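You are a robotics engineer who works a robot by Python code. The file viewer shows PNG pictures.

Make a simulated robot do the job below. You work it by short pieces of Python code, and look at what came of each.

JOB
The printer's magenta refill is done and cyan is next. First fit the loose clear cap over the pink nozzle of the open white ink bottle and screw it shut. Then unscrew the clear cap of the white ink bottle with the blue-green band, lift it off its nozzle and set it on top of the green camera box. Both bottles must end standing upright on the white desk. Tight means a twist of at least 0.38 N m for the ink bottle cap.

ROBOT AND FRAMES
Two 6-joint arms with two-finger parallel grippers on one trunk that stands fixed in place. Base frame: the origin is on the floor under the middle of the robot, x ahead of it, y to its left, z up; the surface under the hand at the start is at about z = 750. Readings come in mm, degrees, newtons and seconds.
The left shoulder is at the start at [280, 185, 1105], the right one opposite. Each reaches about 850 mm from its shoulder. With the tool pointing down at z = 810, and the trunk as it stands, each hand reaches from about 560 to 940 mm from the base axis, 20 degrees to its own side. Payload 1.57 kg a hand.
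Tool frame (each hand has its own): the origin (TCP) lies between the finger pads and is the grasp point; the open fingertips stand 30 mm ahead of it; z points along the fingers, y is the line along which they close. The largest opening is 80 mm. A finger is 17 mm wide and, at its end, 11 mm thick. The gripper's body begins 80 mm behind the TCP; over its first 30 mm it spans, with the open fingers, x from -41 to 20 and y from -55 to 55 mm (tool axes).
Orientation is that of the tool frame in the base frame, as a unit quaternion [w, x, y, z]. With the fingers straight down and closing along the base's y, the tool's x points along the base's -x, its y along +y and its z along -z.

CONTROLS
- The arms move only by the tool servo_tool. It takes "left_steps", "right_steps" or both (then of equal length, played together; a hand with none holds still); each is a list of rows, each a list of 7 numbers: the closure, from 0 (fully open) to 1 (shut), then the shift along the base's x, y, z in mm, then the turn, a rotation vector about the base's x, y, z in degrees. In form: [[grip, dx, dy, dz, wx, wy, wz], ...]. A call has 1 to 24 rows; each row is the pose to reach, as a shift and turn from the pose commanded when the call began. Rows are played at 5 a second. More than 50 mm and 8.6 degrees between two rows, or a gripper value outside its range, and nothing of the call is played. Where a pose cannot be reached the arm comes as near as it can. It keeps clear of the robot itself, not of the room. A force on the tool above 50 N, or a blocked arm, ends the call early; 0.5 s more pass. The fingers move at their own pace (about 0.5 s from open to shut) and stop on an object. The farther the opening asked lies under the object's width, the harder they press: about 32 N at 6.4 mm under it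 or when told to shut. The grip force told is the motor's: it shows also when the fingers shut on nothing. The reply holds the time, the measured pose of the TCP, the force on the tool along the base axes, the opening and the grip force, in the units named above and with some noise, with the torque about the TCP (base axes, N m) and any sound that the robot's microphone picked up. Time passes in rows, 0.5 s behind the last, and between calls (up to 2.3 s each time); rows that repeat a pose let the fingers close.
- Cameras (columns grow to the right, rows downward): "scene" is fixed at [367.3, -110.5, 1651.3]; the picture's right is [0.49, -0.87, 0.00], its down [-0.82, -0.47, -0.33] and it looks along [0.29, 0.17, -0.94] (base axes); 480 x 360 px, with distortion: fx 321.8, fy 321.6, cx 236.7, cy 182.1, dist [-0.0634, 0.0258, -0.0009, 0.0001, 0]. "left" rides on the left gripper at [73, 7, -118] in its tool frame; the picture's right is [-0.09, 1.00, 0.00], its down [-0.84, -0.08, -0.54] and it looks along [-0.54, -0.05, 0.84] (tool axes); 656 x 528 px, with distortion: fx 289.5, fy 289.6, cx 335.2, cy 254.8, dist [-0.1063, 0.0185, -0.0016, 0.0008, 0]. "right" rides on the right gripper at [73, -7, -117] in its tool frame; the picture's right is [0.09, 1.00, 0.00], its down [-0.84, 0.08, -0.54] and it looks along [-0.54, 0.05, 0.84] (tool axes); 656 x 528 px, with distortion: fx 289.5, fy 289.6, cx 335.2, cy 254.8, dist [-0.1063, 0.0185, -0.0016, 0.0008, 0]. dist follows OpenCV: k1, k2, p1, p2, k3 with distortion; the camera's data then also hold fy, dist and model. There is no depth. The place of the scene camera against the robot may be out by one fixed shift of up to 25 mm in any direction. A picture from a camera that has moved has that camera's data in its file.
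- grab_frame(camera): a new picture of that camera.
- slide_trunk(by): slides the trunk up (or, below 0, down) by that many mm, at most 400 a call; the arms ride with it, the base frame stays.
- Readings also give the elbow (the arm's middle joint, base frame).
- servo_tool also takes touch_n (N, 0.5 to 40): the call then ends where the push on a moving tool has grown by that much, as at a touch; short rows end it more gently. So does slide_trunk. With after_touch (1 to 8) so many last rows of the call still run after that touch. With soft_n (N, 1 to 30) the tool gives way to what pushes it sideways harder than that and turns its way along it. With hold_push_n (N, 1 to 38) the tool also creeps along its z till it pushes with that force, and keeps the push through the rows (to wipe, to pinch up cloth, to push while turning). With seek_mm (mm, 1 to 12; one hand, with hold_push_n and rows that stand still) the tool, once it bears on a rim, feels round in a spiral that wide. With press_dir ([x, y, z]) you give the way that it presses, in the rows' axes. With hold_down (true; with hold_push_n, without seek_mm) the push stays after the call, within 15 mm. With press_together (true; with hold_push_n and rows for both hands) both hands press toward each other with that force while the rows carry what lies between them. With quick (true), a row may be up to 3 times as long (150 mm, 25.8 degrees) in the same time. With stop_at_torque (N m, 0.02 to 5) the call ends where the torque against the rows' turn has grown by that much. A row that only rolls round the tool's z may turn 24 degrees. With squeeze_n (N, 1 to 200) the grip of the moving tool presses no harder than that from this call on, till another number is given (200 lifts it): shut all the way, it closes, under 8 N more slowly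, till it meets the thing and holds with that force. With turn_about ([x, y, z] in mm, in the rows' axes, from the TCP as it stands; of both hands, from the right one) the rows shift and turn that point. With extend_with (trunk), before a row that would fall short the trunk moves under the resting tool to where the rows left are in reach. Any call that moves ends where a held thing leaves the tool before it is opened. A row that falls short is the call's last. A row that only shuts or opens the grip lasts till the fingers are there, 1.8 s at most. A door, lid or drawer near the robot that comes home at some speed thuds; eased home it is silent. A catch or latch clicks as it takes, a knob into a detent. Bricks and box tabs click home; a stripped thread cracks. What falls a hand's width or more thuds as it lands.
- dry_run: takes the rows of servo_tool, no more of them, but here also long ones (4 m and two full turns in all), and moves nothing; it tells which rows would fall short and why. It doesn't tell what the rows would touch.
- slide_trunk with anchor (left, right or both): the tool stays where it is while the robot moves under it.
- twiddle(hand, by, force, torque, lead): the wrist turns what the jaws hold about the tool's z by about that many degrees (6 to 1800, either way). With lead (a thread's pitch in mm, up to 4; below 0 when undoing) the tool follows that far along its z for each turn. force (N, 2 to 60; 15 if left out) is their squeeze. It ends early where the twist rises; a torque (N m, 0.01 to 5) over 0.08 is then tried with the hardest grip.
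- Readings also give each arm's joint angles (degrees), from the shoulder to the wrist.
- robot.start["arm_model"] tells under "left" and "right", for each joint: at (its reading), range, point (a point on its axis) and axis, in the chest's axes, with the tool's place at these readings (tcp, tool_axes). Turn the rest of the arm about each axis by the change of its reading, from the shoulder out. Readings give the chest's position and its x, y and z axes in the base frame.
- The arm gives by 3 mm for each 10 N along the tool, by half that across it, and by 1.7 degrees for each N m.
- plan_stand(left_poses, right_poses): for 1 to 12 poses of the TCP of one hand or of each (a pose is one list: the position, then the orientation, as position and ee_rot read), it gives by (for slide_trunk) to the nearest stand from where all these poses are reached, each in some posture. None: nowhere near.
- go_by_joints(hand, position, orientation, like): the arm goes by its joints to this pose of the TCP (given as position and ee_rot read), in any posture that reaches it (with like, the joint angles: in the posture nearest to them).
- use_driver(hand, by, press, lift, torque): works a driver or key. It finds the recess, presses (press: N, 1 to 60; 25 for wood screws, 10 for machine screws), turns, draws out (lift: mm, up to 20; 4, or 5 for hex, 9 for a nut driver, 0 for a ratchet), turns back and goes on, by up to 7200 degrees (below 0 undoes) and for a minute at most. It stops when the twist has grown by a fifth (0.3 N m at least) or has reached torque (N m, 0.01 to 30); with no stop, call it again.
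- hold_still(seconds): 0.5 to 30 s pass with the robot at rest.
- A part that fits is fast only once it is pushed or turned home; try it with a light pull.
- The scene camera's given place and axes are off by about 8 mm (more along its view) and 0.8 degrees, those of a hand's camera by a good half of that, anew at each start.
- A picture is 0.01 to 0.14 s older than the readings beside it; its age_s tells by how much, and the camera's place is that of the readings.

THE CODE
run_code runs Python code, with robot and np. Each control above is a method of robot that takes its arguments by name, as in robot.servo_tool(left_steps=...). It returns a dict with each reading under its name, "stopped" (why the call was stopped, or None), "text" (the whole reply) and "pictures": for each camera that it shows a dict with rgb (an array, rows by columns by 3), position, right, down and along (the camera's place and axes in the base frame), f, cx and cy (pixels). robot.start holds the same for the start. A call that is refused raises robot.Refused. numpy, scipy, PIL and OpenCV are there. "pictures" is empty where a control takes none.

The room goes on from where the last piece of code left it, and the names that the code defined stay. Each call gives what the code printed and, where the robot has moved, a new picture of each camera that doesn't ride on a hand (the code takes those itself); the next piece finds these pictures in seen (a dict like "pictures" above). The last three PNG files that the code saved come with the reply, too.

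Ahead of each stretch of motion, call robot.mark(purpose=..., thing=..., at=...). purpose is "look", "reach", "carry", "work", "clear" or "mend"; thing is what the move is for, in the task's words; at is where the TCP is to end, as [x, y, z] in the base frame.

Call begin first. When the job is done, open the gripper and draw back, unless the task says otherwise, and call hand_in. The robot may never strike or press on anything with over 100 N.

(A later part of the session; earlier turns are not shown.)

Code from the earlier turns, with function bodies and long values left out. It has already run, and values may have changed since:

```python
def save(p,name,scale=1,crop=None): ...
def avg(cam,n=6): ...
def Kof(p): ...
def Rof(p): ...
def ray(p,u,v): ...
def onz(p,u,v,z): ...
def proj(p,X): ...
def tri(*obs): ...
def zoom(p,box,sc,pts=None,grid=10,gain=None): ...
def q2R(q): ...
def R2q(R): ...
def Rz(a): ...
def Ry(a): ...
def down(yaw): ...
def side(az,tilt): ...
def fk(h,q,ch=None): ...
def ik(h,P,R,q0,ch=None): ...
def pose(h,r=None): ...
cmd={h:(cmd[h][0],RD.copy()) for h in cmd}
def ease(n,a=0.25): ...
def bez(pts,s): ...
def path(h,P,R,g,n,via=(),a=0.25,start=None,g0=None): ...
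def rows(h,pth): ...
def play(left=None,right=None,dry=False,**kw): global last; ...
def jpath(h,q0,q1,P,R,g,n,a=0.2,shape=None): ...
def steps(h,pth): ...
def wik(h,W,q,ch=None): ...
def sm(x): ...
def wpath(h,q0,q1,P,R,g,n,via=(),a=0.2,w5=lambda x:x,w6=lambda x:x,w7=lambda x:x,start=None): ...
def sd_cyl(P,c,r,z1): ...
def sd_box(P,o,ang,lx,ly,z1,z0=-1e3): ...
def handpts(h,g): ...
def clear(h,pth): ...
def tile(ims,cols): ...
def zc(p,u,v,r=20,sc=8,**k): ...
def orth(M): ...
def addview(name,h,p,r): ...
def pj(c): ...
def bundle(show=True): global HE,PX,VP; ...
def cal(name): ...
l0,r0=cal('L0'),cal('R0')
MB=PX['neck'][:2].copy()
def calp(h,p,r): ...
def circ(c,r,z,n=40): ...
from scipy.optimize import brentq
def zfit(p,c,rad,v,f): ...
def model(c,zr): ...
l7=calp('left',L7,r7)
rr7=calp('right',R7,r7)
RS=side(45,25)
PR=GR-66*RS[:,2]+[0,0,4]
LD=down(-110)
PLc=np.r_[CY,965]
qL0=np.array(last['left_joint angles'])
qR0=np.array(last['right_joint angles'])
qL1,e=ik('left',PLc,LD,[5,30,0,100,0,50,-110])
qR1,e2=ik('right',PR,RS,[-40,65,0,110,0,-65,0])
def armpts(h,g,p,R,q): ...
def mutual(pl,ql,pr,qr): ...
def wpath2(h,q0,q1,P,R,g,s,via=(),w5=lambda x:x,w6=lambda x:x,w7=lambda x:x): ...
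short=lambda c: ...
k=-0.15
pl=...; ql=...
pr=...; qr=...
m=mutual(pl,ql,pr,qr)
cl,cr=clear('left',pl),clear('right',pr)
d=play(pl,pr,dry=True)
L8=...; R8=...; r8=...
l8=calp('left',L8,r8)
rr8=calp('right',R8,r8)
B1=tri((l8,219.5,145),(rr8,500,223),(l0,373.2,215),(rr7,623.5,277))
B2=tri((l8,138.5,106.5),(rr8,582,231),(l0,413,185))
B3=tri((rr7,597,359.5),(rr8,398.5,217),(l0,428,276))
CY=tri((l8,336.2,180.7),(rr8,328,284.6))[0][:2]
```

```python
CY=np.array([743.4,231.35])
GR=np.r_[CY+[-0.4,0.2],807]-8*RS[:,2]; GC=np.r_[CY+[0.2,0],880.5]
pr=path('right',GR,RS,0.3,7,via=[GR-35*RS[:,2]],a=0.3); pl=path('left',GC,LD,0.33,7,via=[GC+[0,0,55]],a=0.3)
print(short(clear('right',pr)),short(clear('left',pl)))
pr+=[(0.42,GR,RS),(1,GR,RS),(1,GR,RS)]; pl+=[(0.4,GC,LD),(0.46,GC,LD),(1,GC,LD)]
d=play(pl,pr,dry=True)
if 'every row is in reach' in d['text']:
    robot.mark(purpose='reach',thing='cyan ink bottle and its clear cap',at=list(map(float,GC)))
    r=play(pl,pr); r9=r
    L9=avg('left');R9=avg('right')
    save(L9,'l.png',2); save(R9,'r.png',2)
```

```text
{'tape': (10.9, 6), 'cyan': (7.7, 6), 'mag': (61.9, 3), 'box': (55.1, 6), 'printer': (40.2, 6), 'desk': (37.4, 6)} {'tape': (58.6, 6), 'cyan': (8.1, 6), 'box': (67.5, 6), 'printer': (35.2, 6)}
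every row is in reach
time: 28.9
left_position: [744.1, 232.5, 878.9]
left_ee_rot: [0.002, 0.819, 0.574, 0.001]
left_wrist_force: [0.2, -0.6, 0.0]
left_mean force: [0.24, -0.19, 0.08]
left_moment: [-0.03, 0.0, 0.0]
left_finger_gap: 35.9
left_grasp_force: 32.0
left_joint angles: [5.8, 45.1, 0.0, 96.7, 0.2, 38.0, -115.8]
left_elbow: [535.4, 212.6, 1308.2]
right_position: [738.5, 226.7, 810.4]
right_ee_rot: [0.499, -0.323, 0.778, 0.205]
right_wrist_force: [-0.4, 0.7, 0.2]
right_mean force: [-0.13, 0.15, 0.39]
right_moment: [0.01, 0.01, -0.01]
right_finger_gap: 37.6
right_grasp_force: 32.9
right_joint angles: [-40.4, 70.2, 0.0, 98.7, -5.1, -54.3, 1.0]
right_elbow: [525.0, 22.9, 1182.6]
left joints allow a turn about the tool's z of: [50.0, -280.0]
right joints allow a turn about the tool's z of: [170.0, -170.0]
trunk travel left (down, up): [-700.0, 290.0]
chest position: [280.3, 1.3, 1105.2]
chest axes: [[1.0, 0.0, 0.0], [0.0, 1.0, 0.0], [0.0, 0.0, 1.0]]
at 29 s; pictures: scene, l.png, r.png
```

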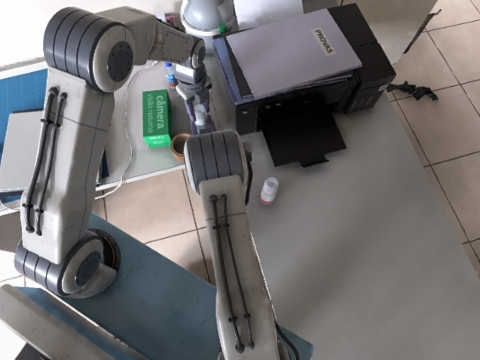

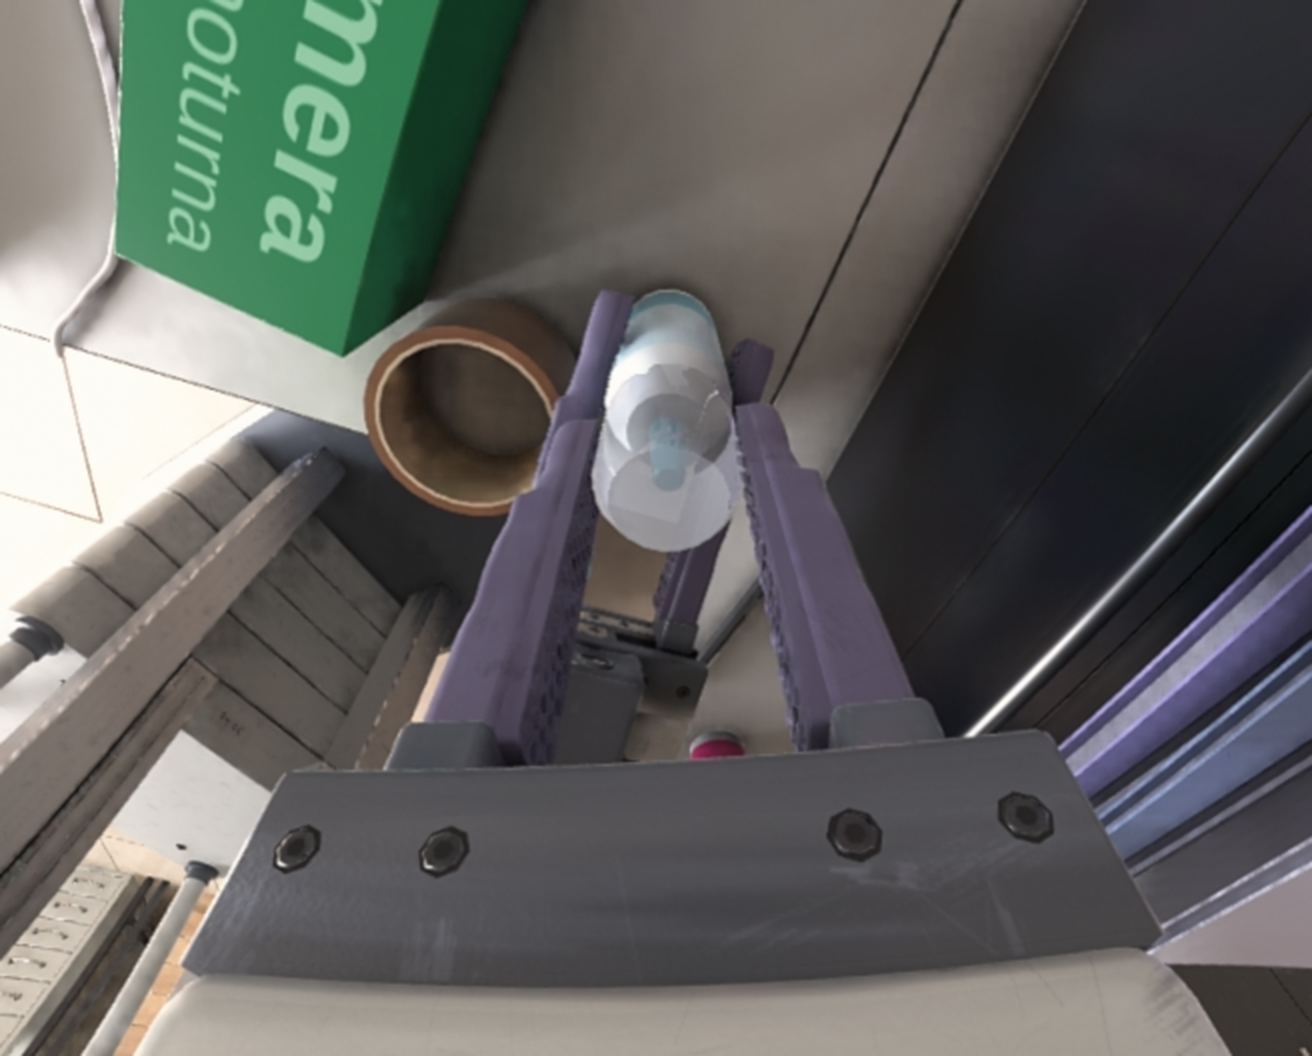

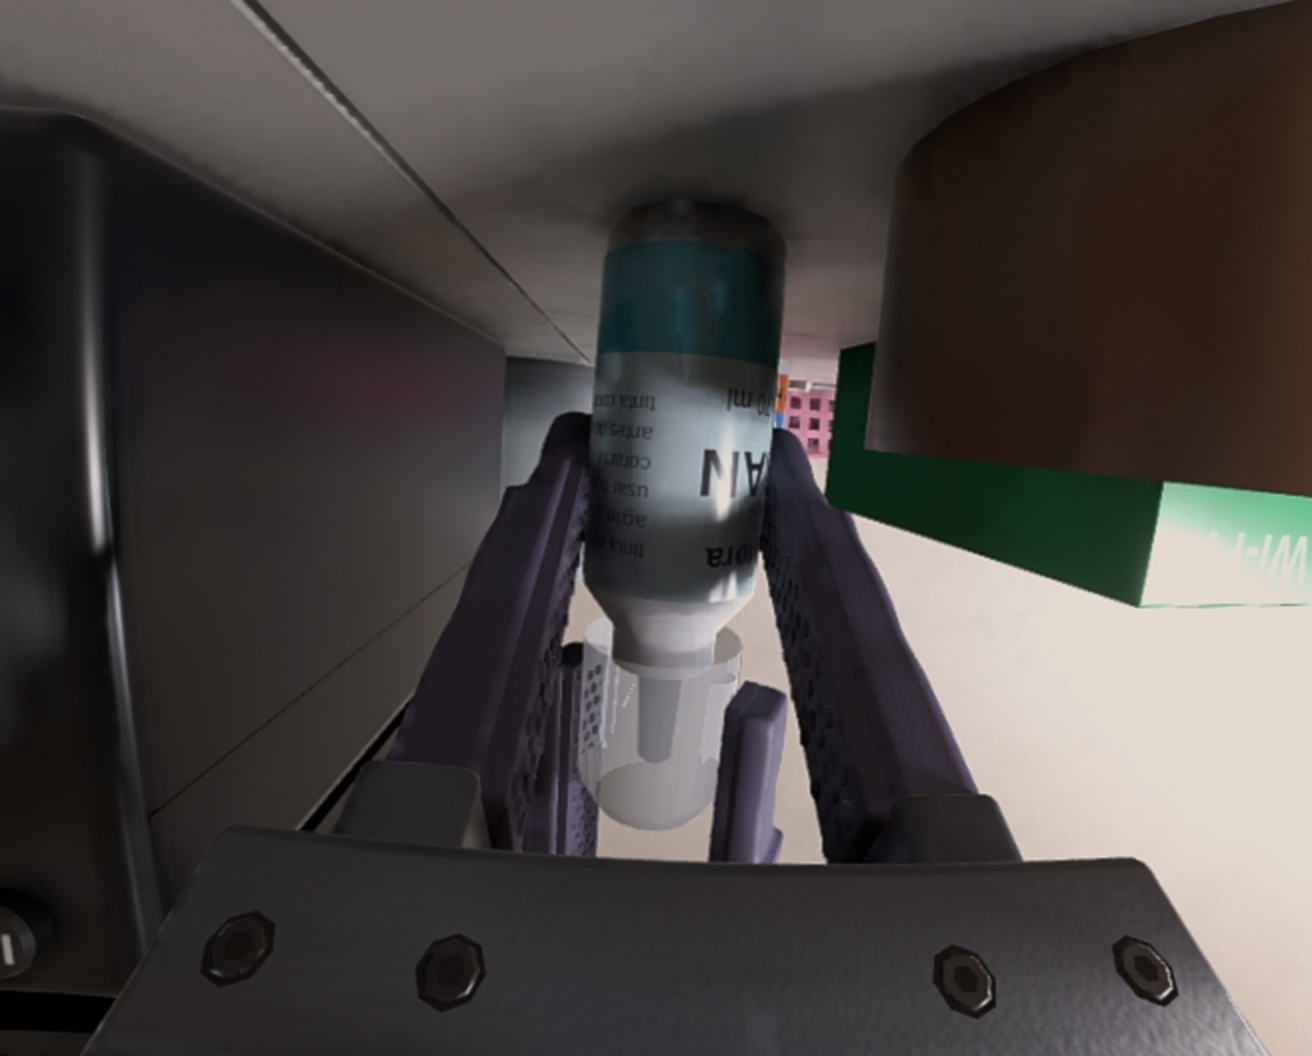

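```python
robot.mark(purpose='work',thing='clear cap of the cyan ink bottle',at=[*map(float,GC[:2]),884.])
ang=[4,11,22,38,58,78,98,118,138,158,178,198,214,225,230]
dz=[3.0*a/360+max(0,a-190)/40*2.0 for a in ang]
ls=[[1,0,0,z,0,0,float(a)] for a,z in zip(ang,dz)]
r=robot.servo_tool(left_steps=ls); last=r; r10=r; print(r['text'])
if not r['stopped']: cmd['left']=(GC+[0,0,dz[-1]],down(120))
L10=avg('left');R10=avg('right')
tile([zoom(R9,(270,90,410,430),4,gain=1),zoom(R10,(270,90,410,430),4,gain=1)],2).save('r.png'); save(L10,'l.png',1.5)
```

```text
time: 32.5
left_position: [743.3, 232.1, 883.9]
left_ee_rot: [0.001, 0.866, -0.501, -0.001]
left_wrist_force: [0.3, -0.1, 0.9]
left_moment: [0.03, 0.01, 0.01]
left_finger_gap: 35.9
left_grasp_force: 32.0
left_joint angles: [5.9, 44.8, 0.0, 96.2, 0.1, 39.1, 114.0]
left_elbow: [537.6, 211.6, 1314.8]
right_position: [738.6, 226.6, 810.4]
right_ee_rot: [0.5, -0.322, 0.777, 0.206]
right_wrist_force: [-0.7, -0.7, 0.4]
right_moment: [-0.04, -0.02, -0.01]
right_finger_gap: 37.6
right_grasp_force: 31.7
right_joint angles: [-40.4, 70.2, 0.0, 98.7, -5.1, -54.3, 1.0]
right_elbow: [525.0, 22.9, 1182.6]
left joints allow a turn about the tool's z of: [280.0, -50.0]
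trunk travel left (down, up): [-700.0, 290.0]
chest position: [280.3, 1.3, 1105.2]
chest axes: [[1.0, 0.0, -0.0001], [0.0, 1.0, 0.0], [0.0001, 0.0, 1.0]]
at 32 s; pictures: scene, r.png, l.png
```

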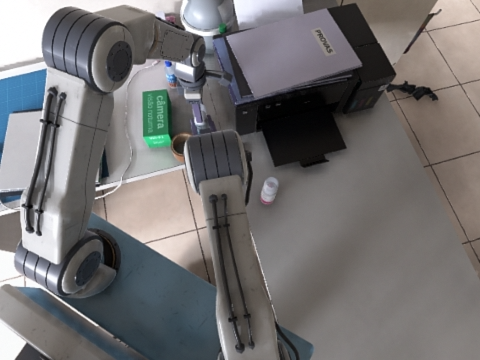

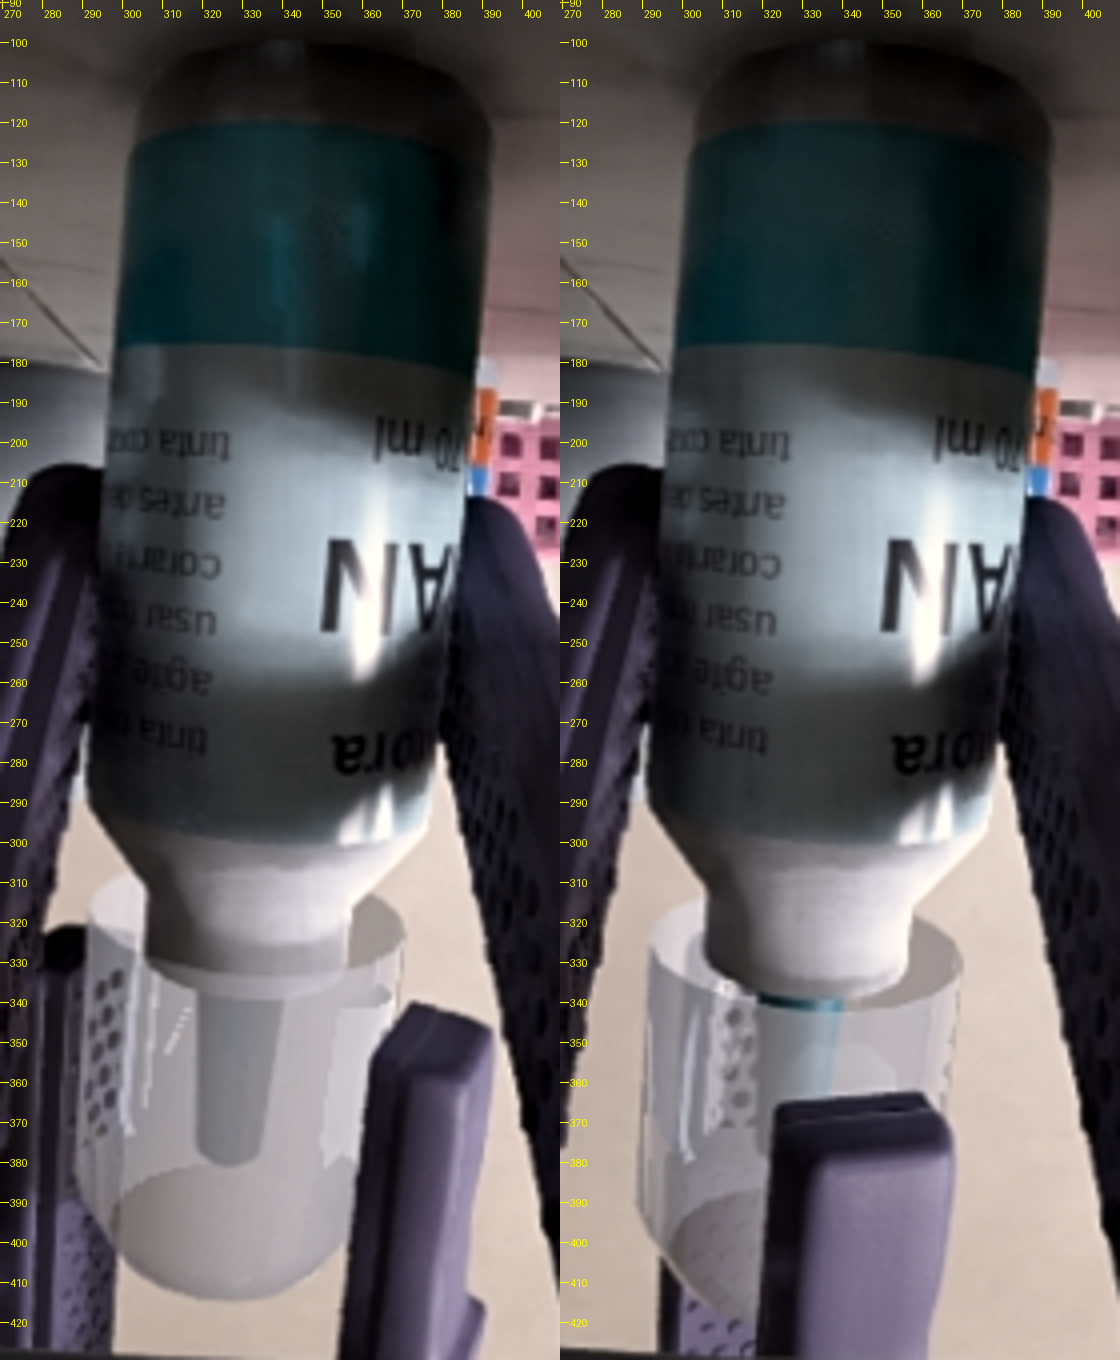

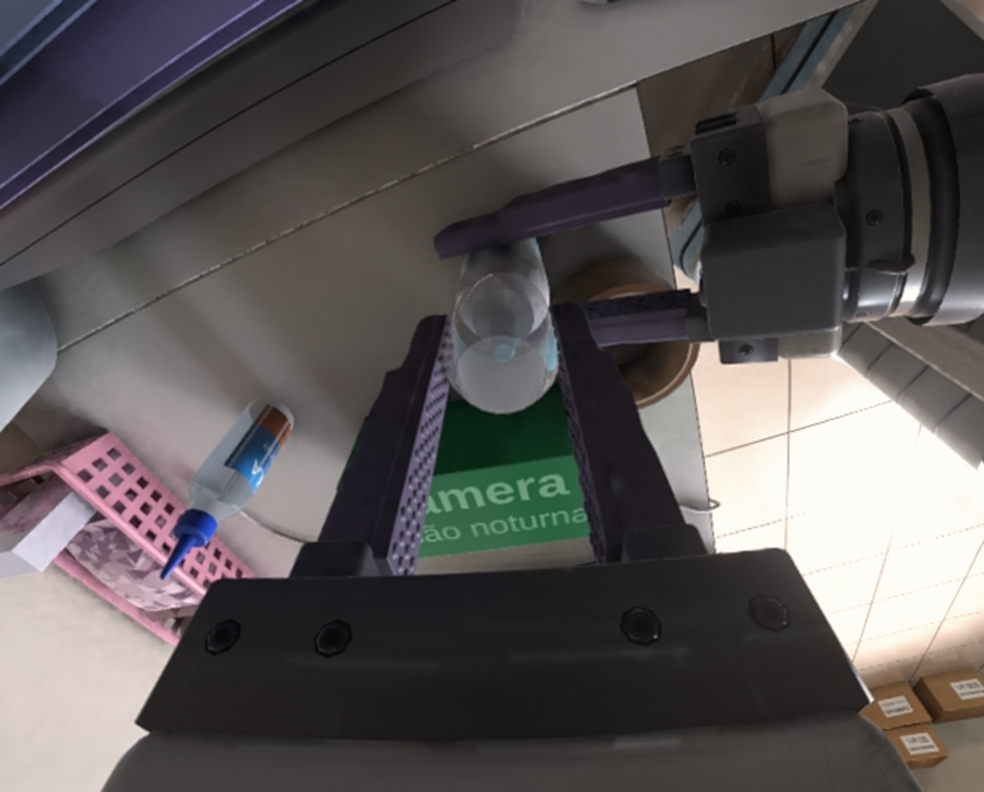

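```python
BC=(B2[0][:2]+B3[0][:2])/2; print(BC)
P0=cmd['left'][0]; LB=down(126.4)
pl=path('left',np.r_[BC,868],LB,1,17,via=[np.r_[P0[:2],915],np.r_[P0[:2],935],np.r_[P0[:2],955],np.r_[P0[:2],975],np.r_[BC,965],np.r_[BC,915]],a=0.33)
for g,p,R in pl: print(p.round(),round(np.linalg.norm(p[:2]-CY),1),'rim',round(p[2]-40))
ok=all(not(3<np.linalg.norm(p[:2]-CY)<45) or p[2]-40>884 for g,p,R in pl)
PE=GR-105*RS[:,2]+[0,0,55]
pr=[(1,GR,RS)]*7+[(0.45,GR,RS),(0.3,GR,RS),(0.28,GR-2*RS[:,2],RS)]+path('right',PE,RS,0.15,7,via=[GR-65*RS[:,2]],a=0.35,start=(GR-2*RS[:,2],RS),g0=0.28)
print(ok,steps('left',pl),steps('right',pr),short(clear('right',pr[8:])),short(clear('left',[(0.55,p,R) for g,p,R in pl])))
d=play(pl,pr,dry=True)
if ok and 'every row is in reach' in d['text']:
    robot.mark(purpose='carry',thing='clear cap of the cyan ink bottle',at=[*map(float,BC),861.])
    r=play(pl,pr); r11=r
    L11=avg('left');R11=avg('right')
    save(L11,'l.png',1.5); save(R11,'r.png',2)
```

```text
[699.3  365.95]
[744. 231. 886.] 0.2 rim 846
[744. 231. 892.] 0.2 rim 852
[744. 231. 902.] 0.2 rim 862
[744. 232. 915.] 0.3 rim 875
[743. 234. 932.] 2.9 rim 892
[739. 247. 948.] 16.0 rim 908
[732. 266. 954.] 36.6 rim 914
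[725. 287. 954.] 58.2 rim 914
[719. 307. 949.] 79.3 rim 909
[712. 326. 941.] 99.4 rim 901
[707. 343. 930.] 117.5 rim 890
[703. 356. 914.] 131.4 rim 874
[700. 363. 899.] 138.5 rim 859
[699. 365. 885.] 141.0 rim 845
[699. 366. 876.] 141.6 rim 836
[699. 366. 870.] 141.6 rim 830
[699. 366. 868.] 141.6 rim 828
True (np.float64(21.573977303880845), np.float64(0.5618964003511907)) (np.float64(30.376516568499962), np.float64(0.0)) {'tape': (10.8, 2), 'cyan': (7.7, 0), 'mag': (62.3, 3), 'box': (54.6, 1), 'printer': (40.2, 0), 'desk': (37.4, 0)} {'tape': (65.9, 0), 'cyan': (-0.1, 0), 'box': (16.0, 16), 'printer': (51.8, 0)}
every row is in reach
time: 36.3
left_position: [699.7, 367.5, 868.5]
left_ee_rot: [0.0, 0.892, -0.453, 0.0]
left_wrist_force: [-0.3, 0.2, 0.1]
left_moment: [-0.01, 0.01, -0.02]
left_finger_gap: 35.9
left_grasp_force: 32.4
left_joint angles: [23.4, 45.6, 0.0, 99.0, 0.0, 35.4, 102.7]
left_elbow: [518.3, 287.8, 1309.8]
right_position: [669.9, 158.9, 910.1]
right_ee_rot: [0.499, -0.322, 0.778, 0.205]
right_wrist_force: [-0.9, 0.8, 0.4]
right_moment: [-0.01, -0.02, 0.0]
right_finger_gap: 67.3
right_grasp_force: 0.1
right_joint angles: [-39.0, 48.9, 0.0, 129.0, -6.0, -63.1, 0.1]
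right_elbow: [490.8, -14.6, 1294.5]
left joints allow a turn about the tool's z of: [270.0, -70.0]
right joints allow a turn about the tool's z of: [170.0, -170.0]
trunk travel left (down, up): [-700.0, 290.0]
chest position: [280.3, 1.4, 1105.2]
chest axes: [[1.0, 0.0, -0.0001], [0.0, 1.0, -0.0001], [0.0001, 0.0001, 1.0]]
at 36 s; pictures: scene, l.png, r.png
```

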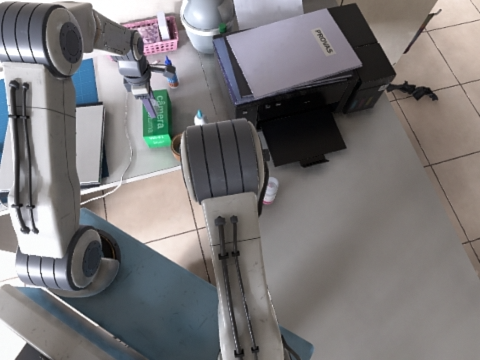

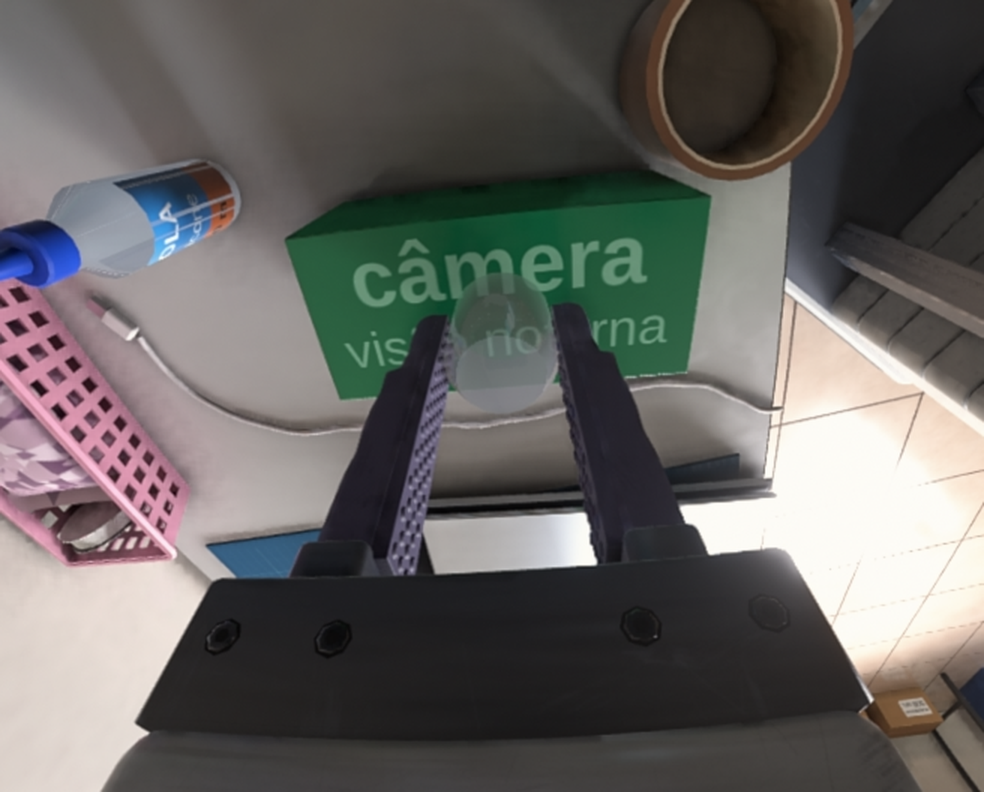

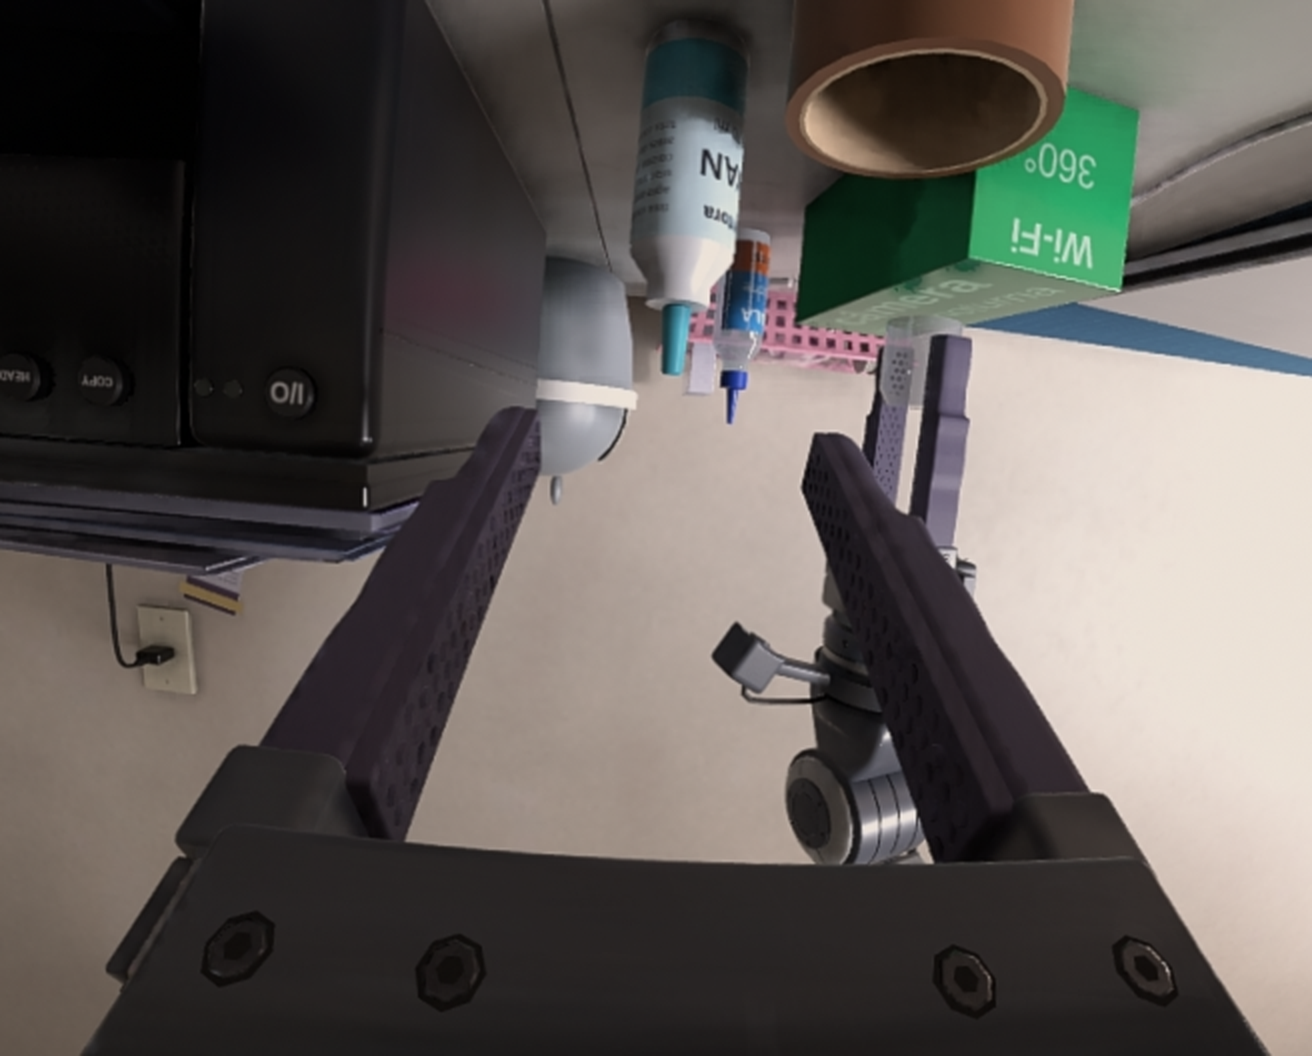

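```python
robot.mark(purpose='carry',thing='clear cap of the cyan ink bottle',at=[*map(float,BC),861.])
r=play([(1,np.r_[BC,z],LB) for z in(866,864,862.5,861,859.7,858.5,857.3,856.2)],None,touch_n=3)
if r['stopped'] and 857<r['left_position'][2]<864:
    P,R=cmd['left']
    robot.mark(purpose='clear',thing='clear cap of the cyan ink bottle',at=list(map(float,P+[0,0,130])))
    pl=[(0.42,P,R),(0.28,P,R),(0.25,P+[0,0,2],R)]+path('left',P+[0,0,130],R,0.,8,a=0.35,start=(P+[0,0,2],R),g0=0.25)
    r=play(pl,None); r12=r
L12=avg('left');R12=avg('right');S12=avg('scene')
save(L12,'l.png',2); save(R12,'r.png',2); save(S12,'s.png',3)
```

```text
time: 38.1
left_position: [699.2, 367.1, 862.6]
left_ee_rot: [0.0, 0.892, -0.453, 0.0]
left_wrist_force: [0.5, -0.3, 1.1]
left_moment: [-0.02, 0.02, 0.0]
left_finger_gap: 35.9
left_grasp_force: 31.6
left_joint angles: [23.5, 46.4, 0.0, 98.9, 0.0, 34.7, 102.6]
left_elbow: [518.7, 291.7, 1306.8]
right_position: [670.0, 159.1, 910.1]
right_ee_rot: [0.499, -0.322, 0.778, 0.205]
right_wrist_force: [-0.5, 0.2, 0.4]
right_moment: [-0.01, 0.0, -0.01]
right_finger_gap: 67.3
right_grasp_force: 0.0
right_joint angles: [-39.0, 48.9, 0.0, 129.0, -6.0, -63.1, 0.1]
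right_elbow: [489.5, -14.4, 1293.9]
left joints allow a turn about the tool's z of: [270.0, -70.0]
trunk travel left (down, up): [-700.0, 290.0]
chest position: [280.3, 1.4, 1105.1]
chest axes: [[1.0, 0.0, -0.0001], [0.0, 1.0, 0.0], [0.0001, 0.0, 1.0]]
stopped in row 7 (left hand): the force on the tool changed by as much as was asked; the commanded pose now lies on the row's line, as far along as the tool got
time: 41.1
left_position: [700.1, 366.5, 991.8]
left_ee_rot: [-0.002, 0.893, -0.45, 0.001]
left_wrist_force: [0.6, 0.3, -0.7]
left_moment: [0.02, -0.01, 0.03]
left_finger_gap: 77.9
left_grasp_force: 0.1
left_joint angles: [23.4, 31.9, 0.0, 95.7, 0.0, 52.3, 103.1]
left_elbow: [466.0, 262.6, 1365.3]
right_position: [670.0, 159.1, 910.3]
right_ee_rot: [0.499, -0.322, 0.778, 0.205]
right_wrist_force: [0.4, -0.9, -0.5]
right_moment: [0.0, 0.0, 0.03]
right_finger_gap: 67.3
right_grasp_force: 0.0
right_joint angles: [-39.0, 48.9, 0.0, 129.0, -6.0, -63.1, 0.1]
right_elbow: [490.6, -14.9, 1293.0]
left joints allow a turn about the tool's z of: [270.0, -70.0]
trunk travel left (down, up): [-700.0, 290.0]
chest position: [280.3, 1.4, 1105.2]
chest axes: [[1.0, 0.0, -0.0001], [0.0, 1.0, -0.0001], [0.0001, 0.0001, 1.0]]
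at 41 s; pictures: scene, l.png, r.png, s.png
```

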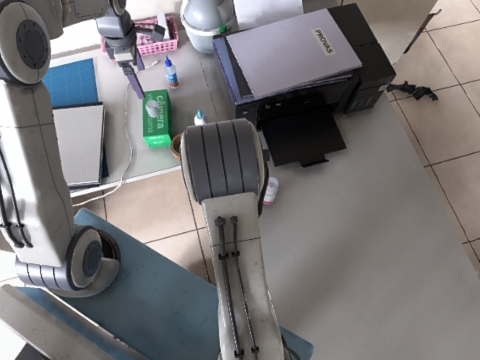

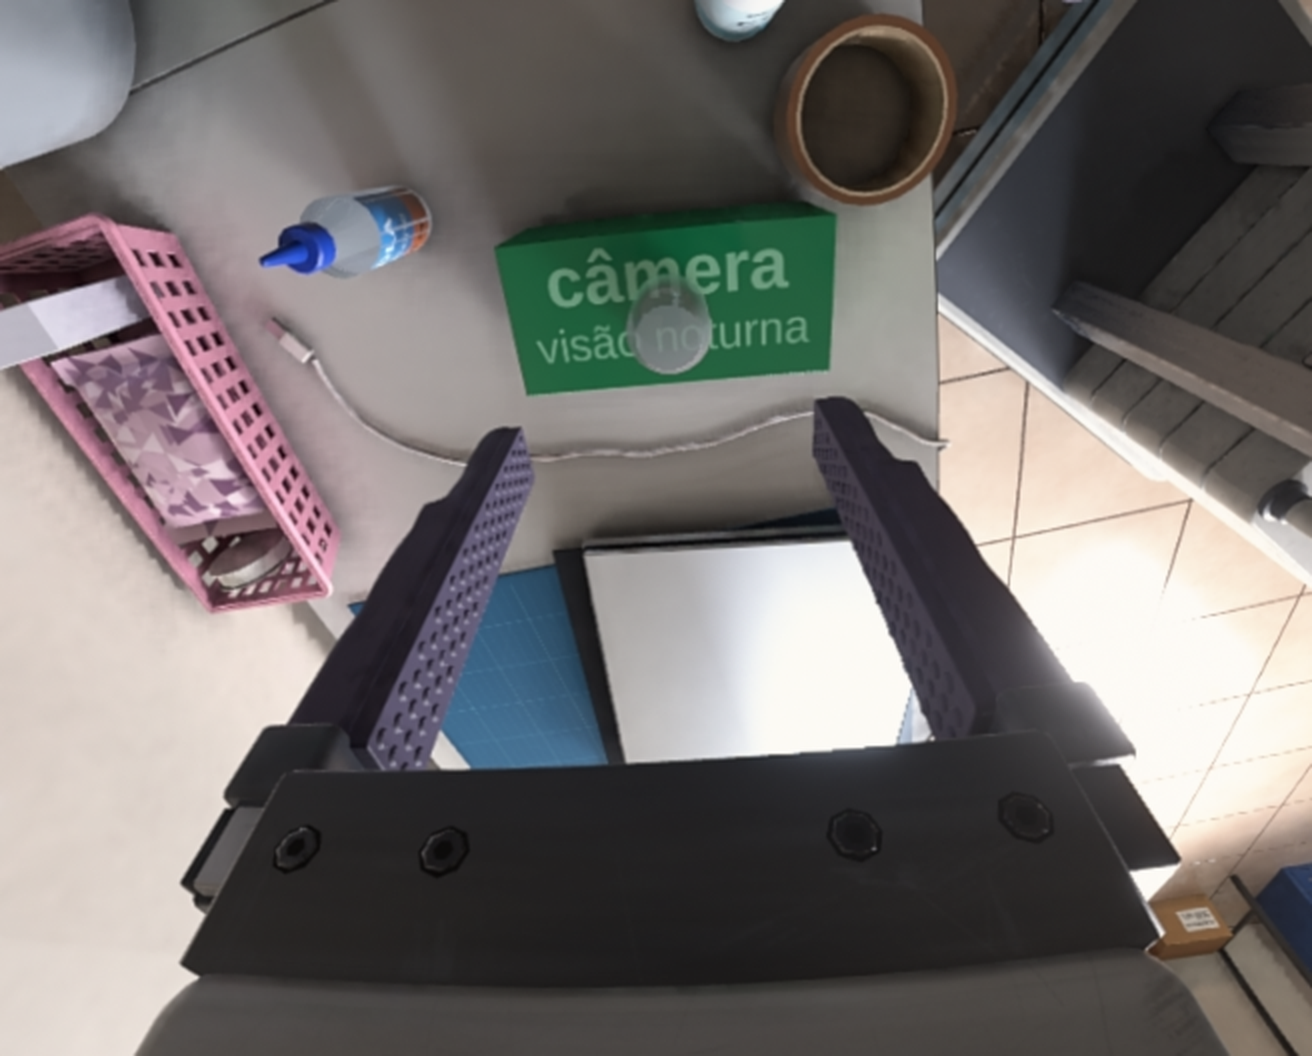

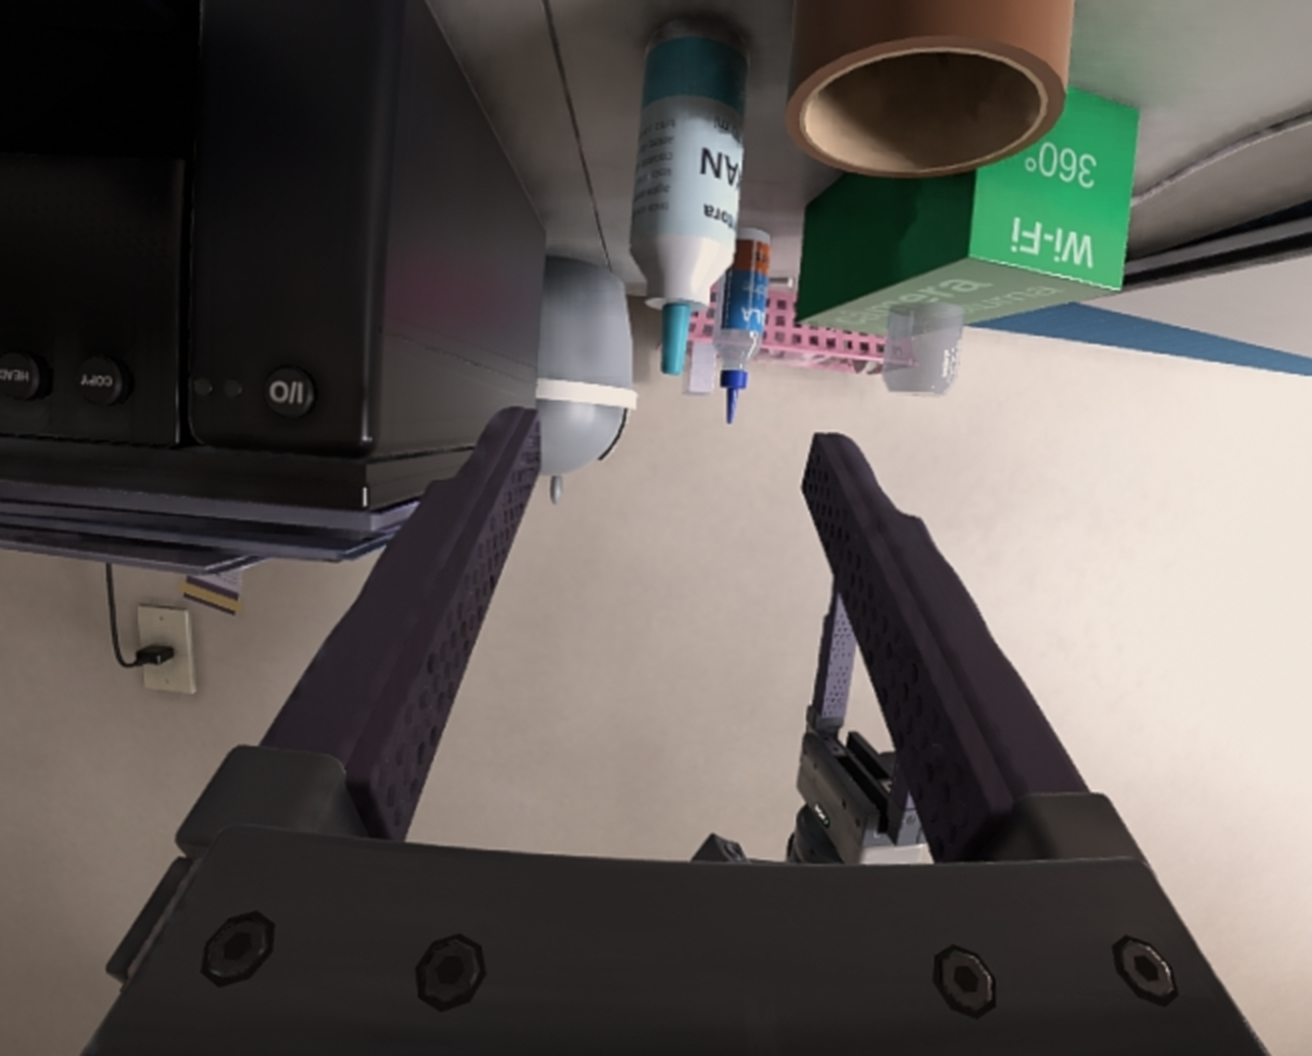

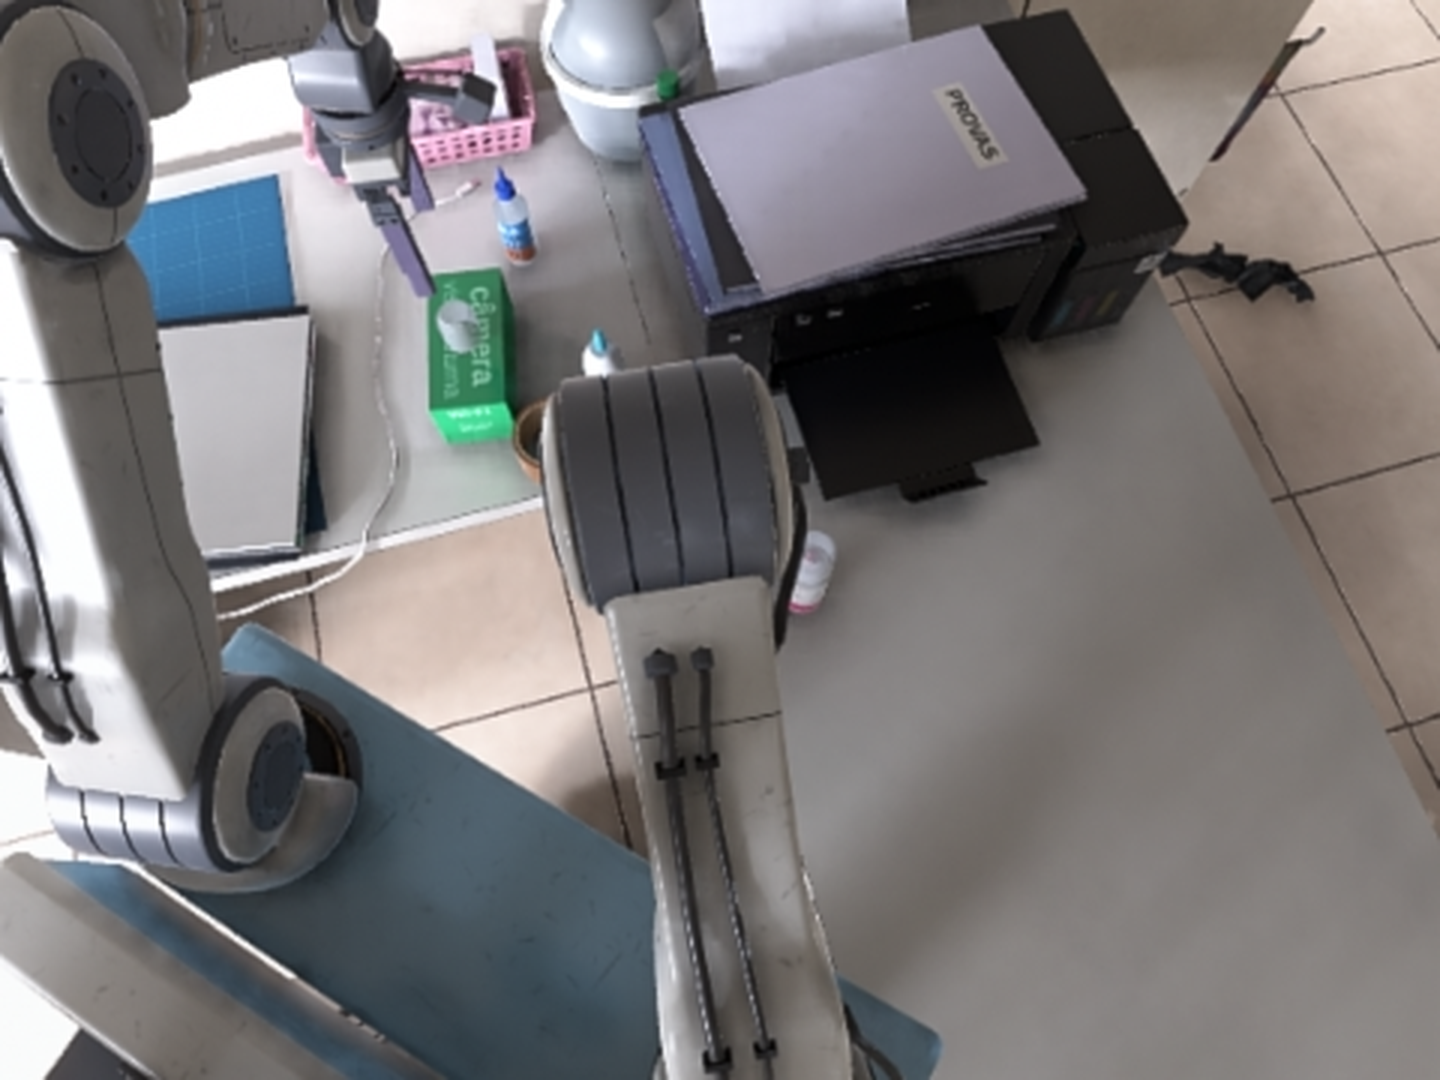

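Request:
hand_in()

```text
Handed in.
```

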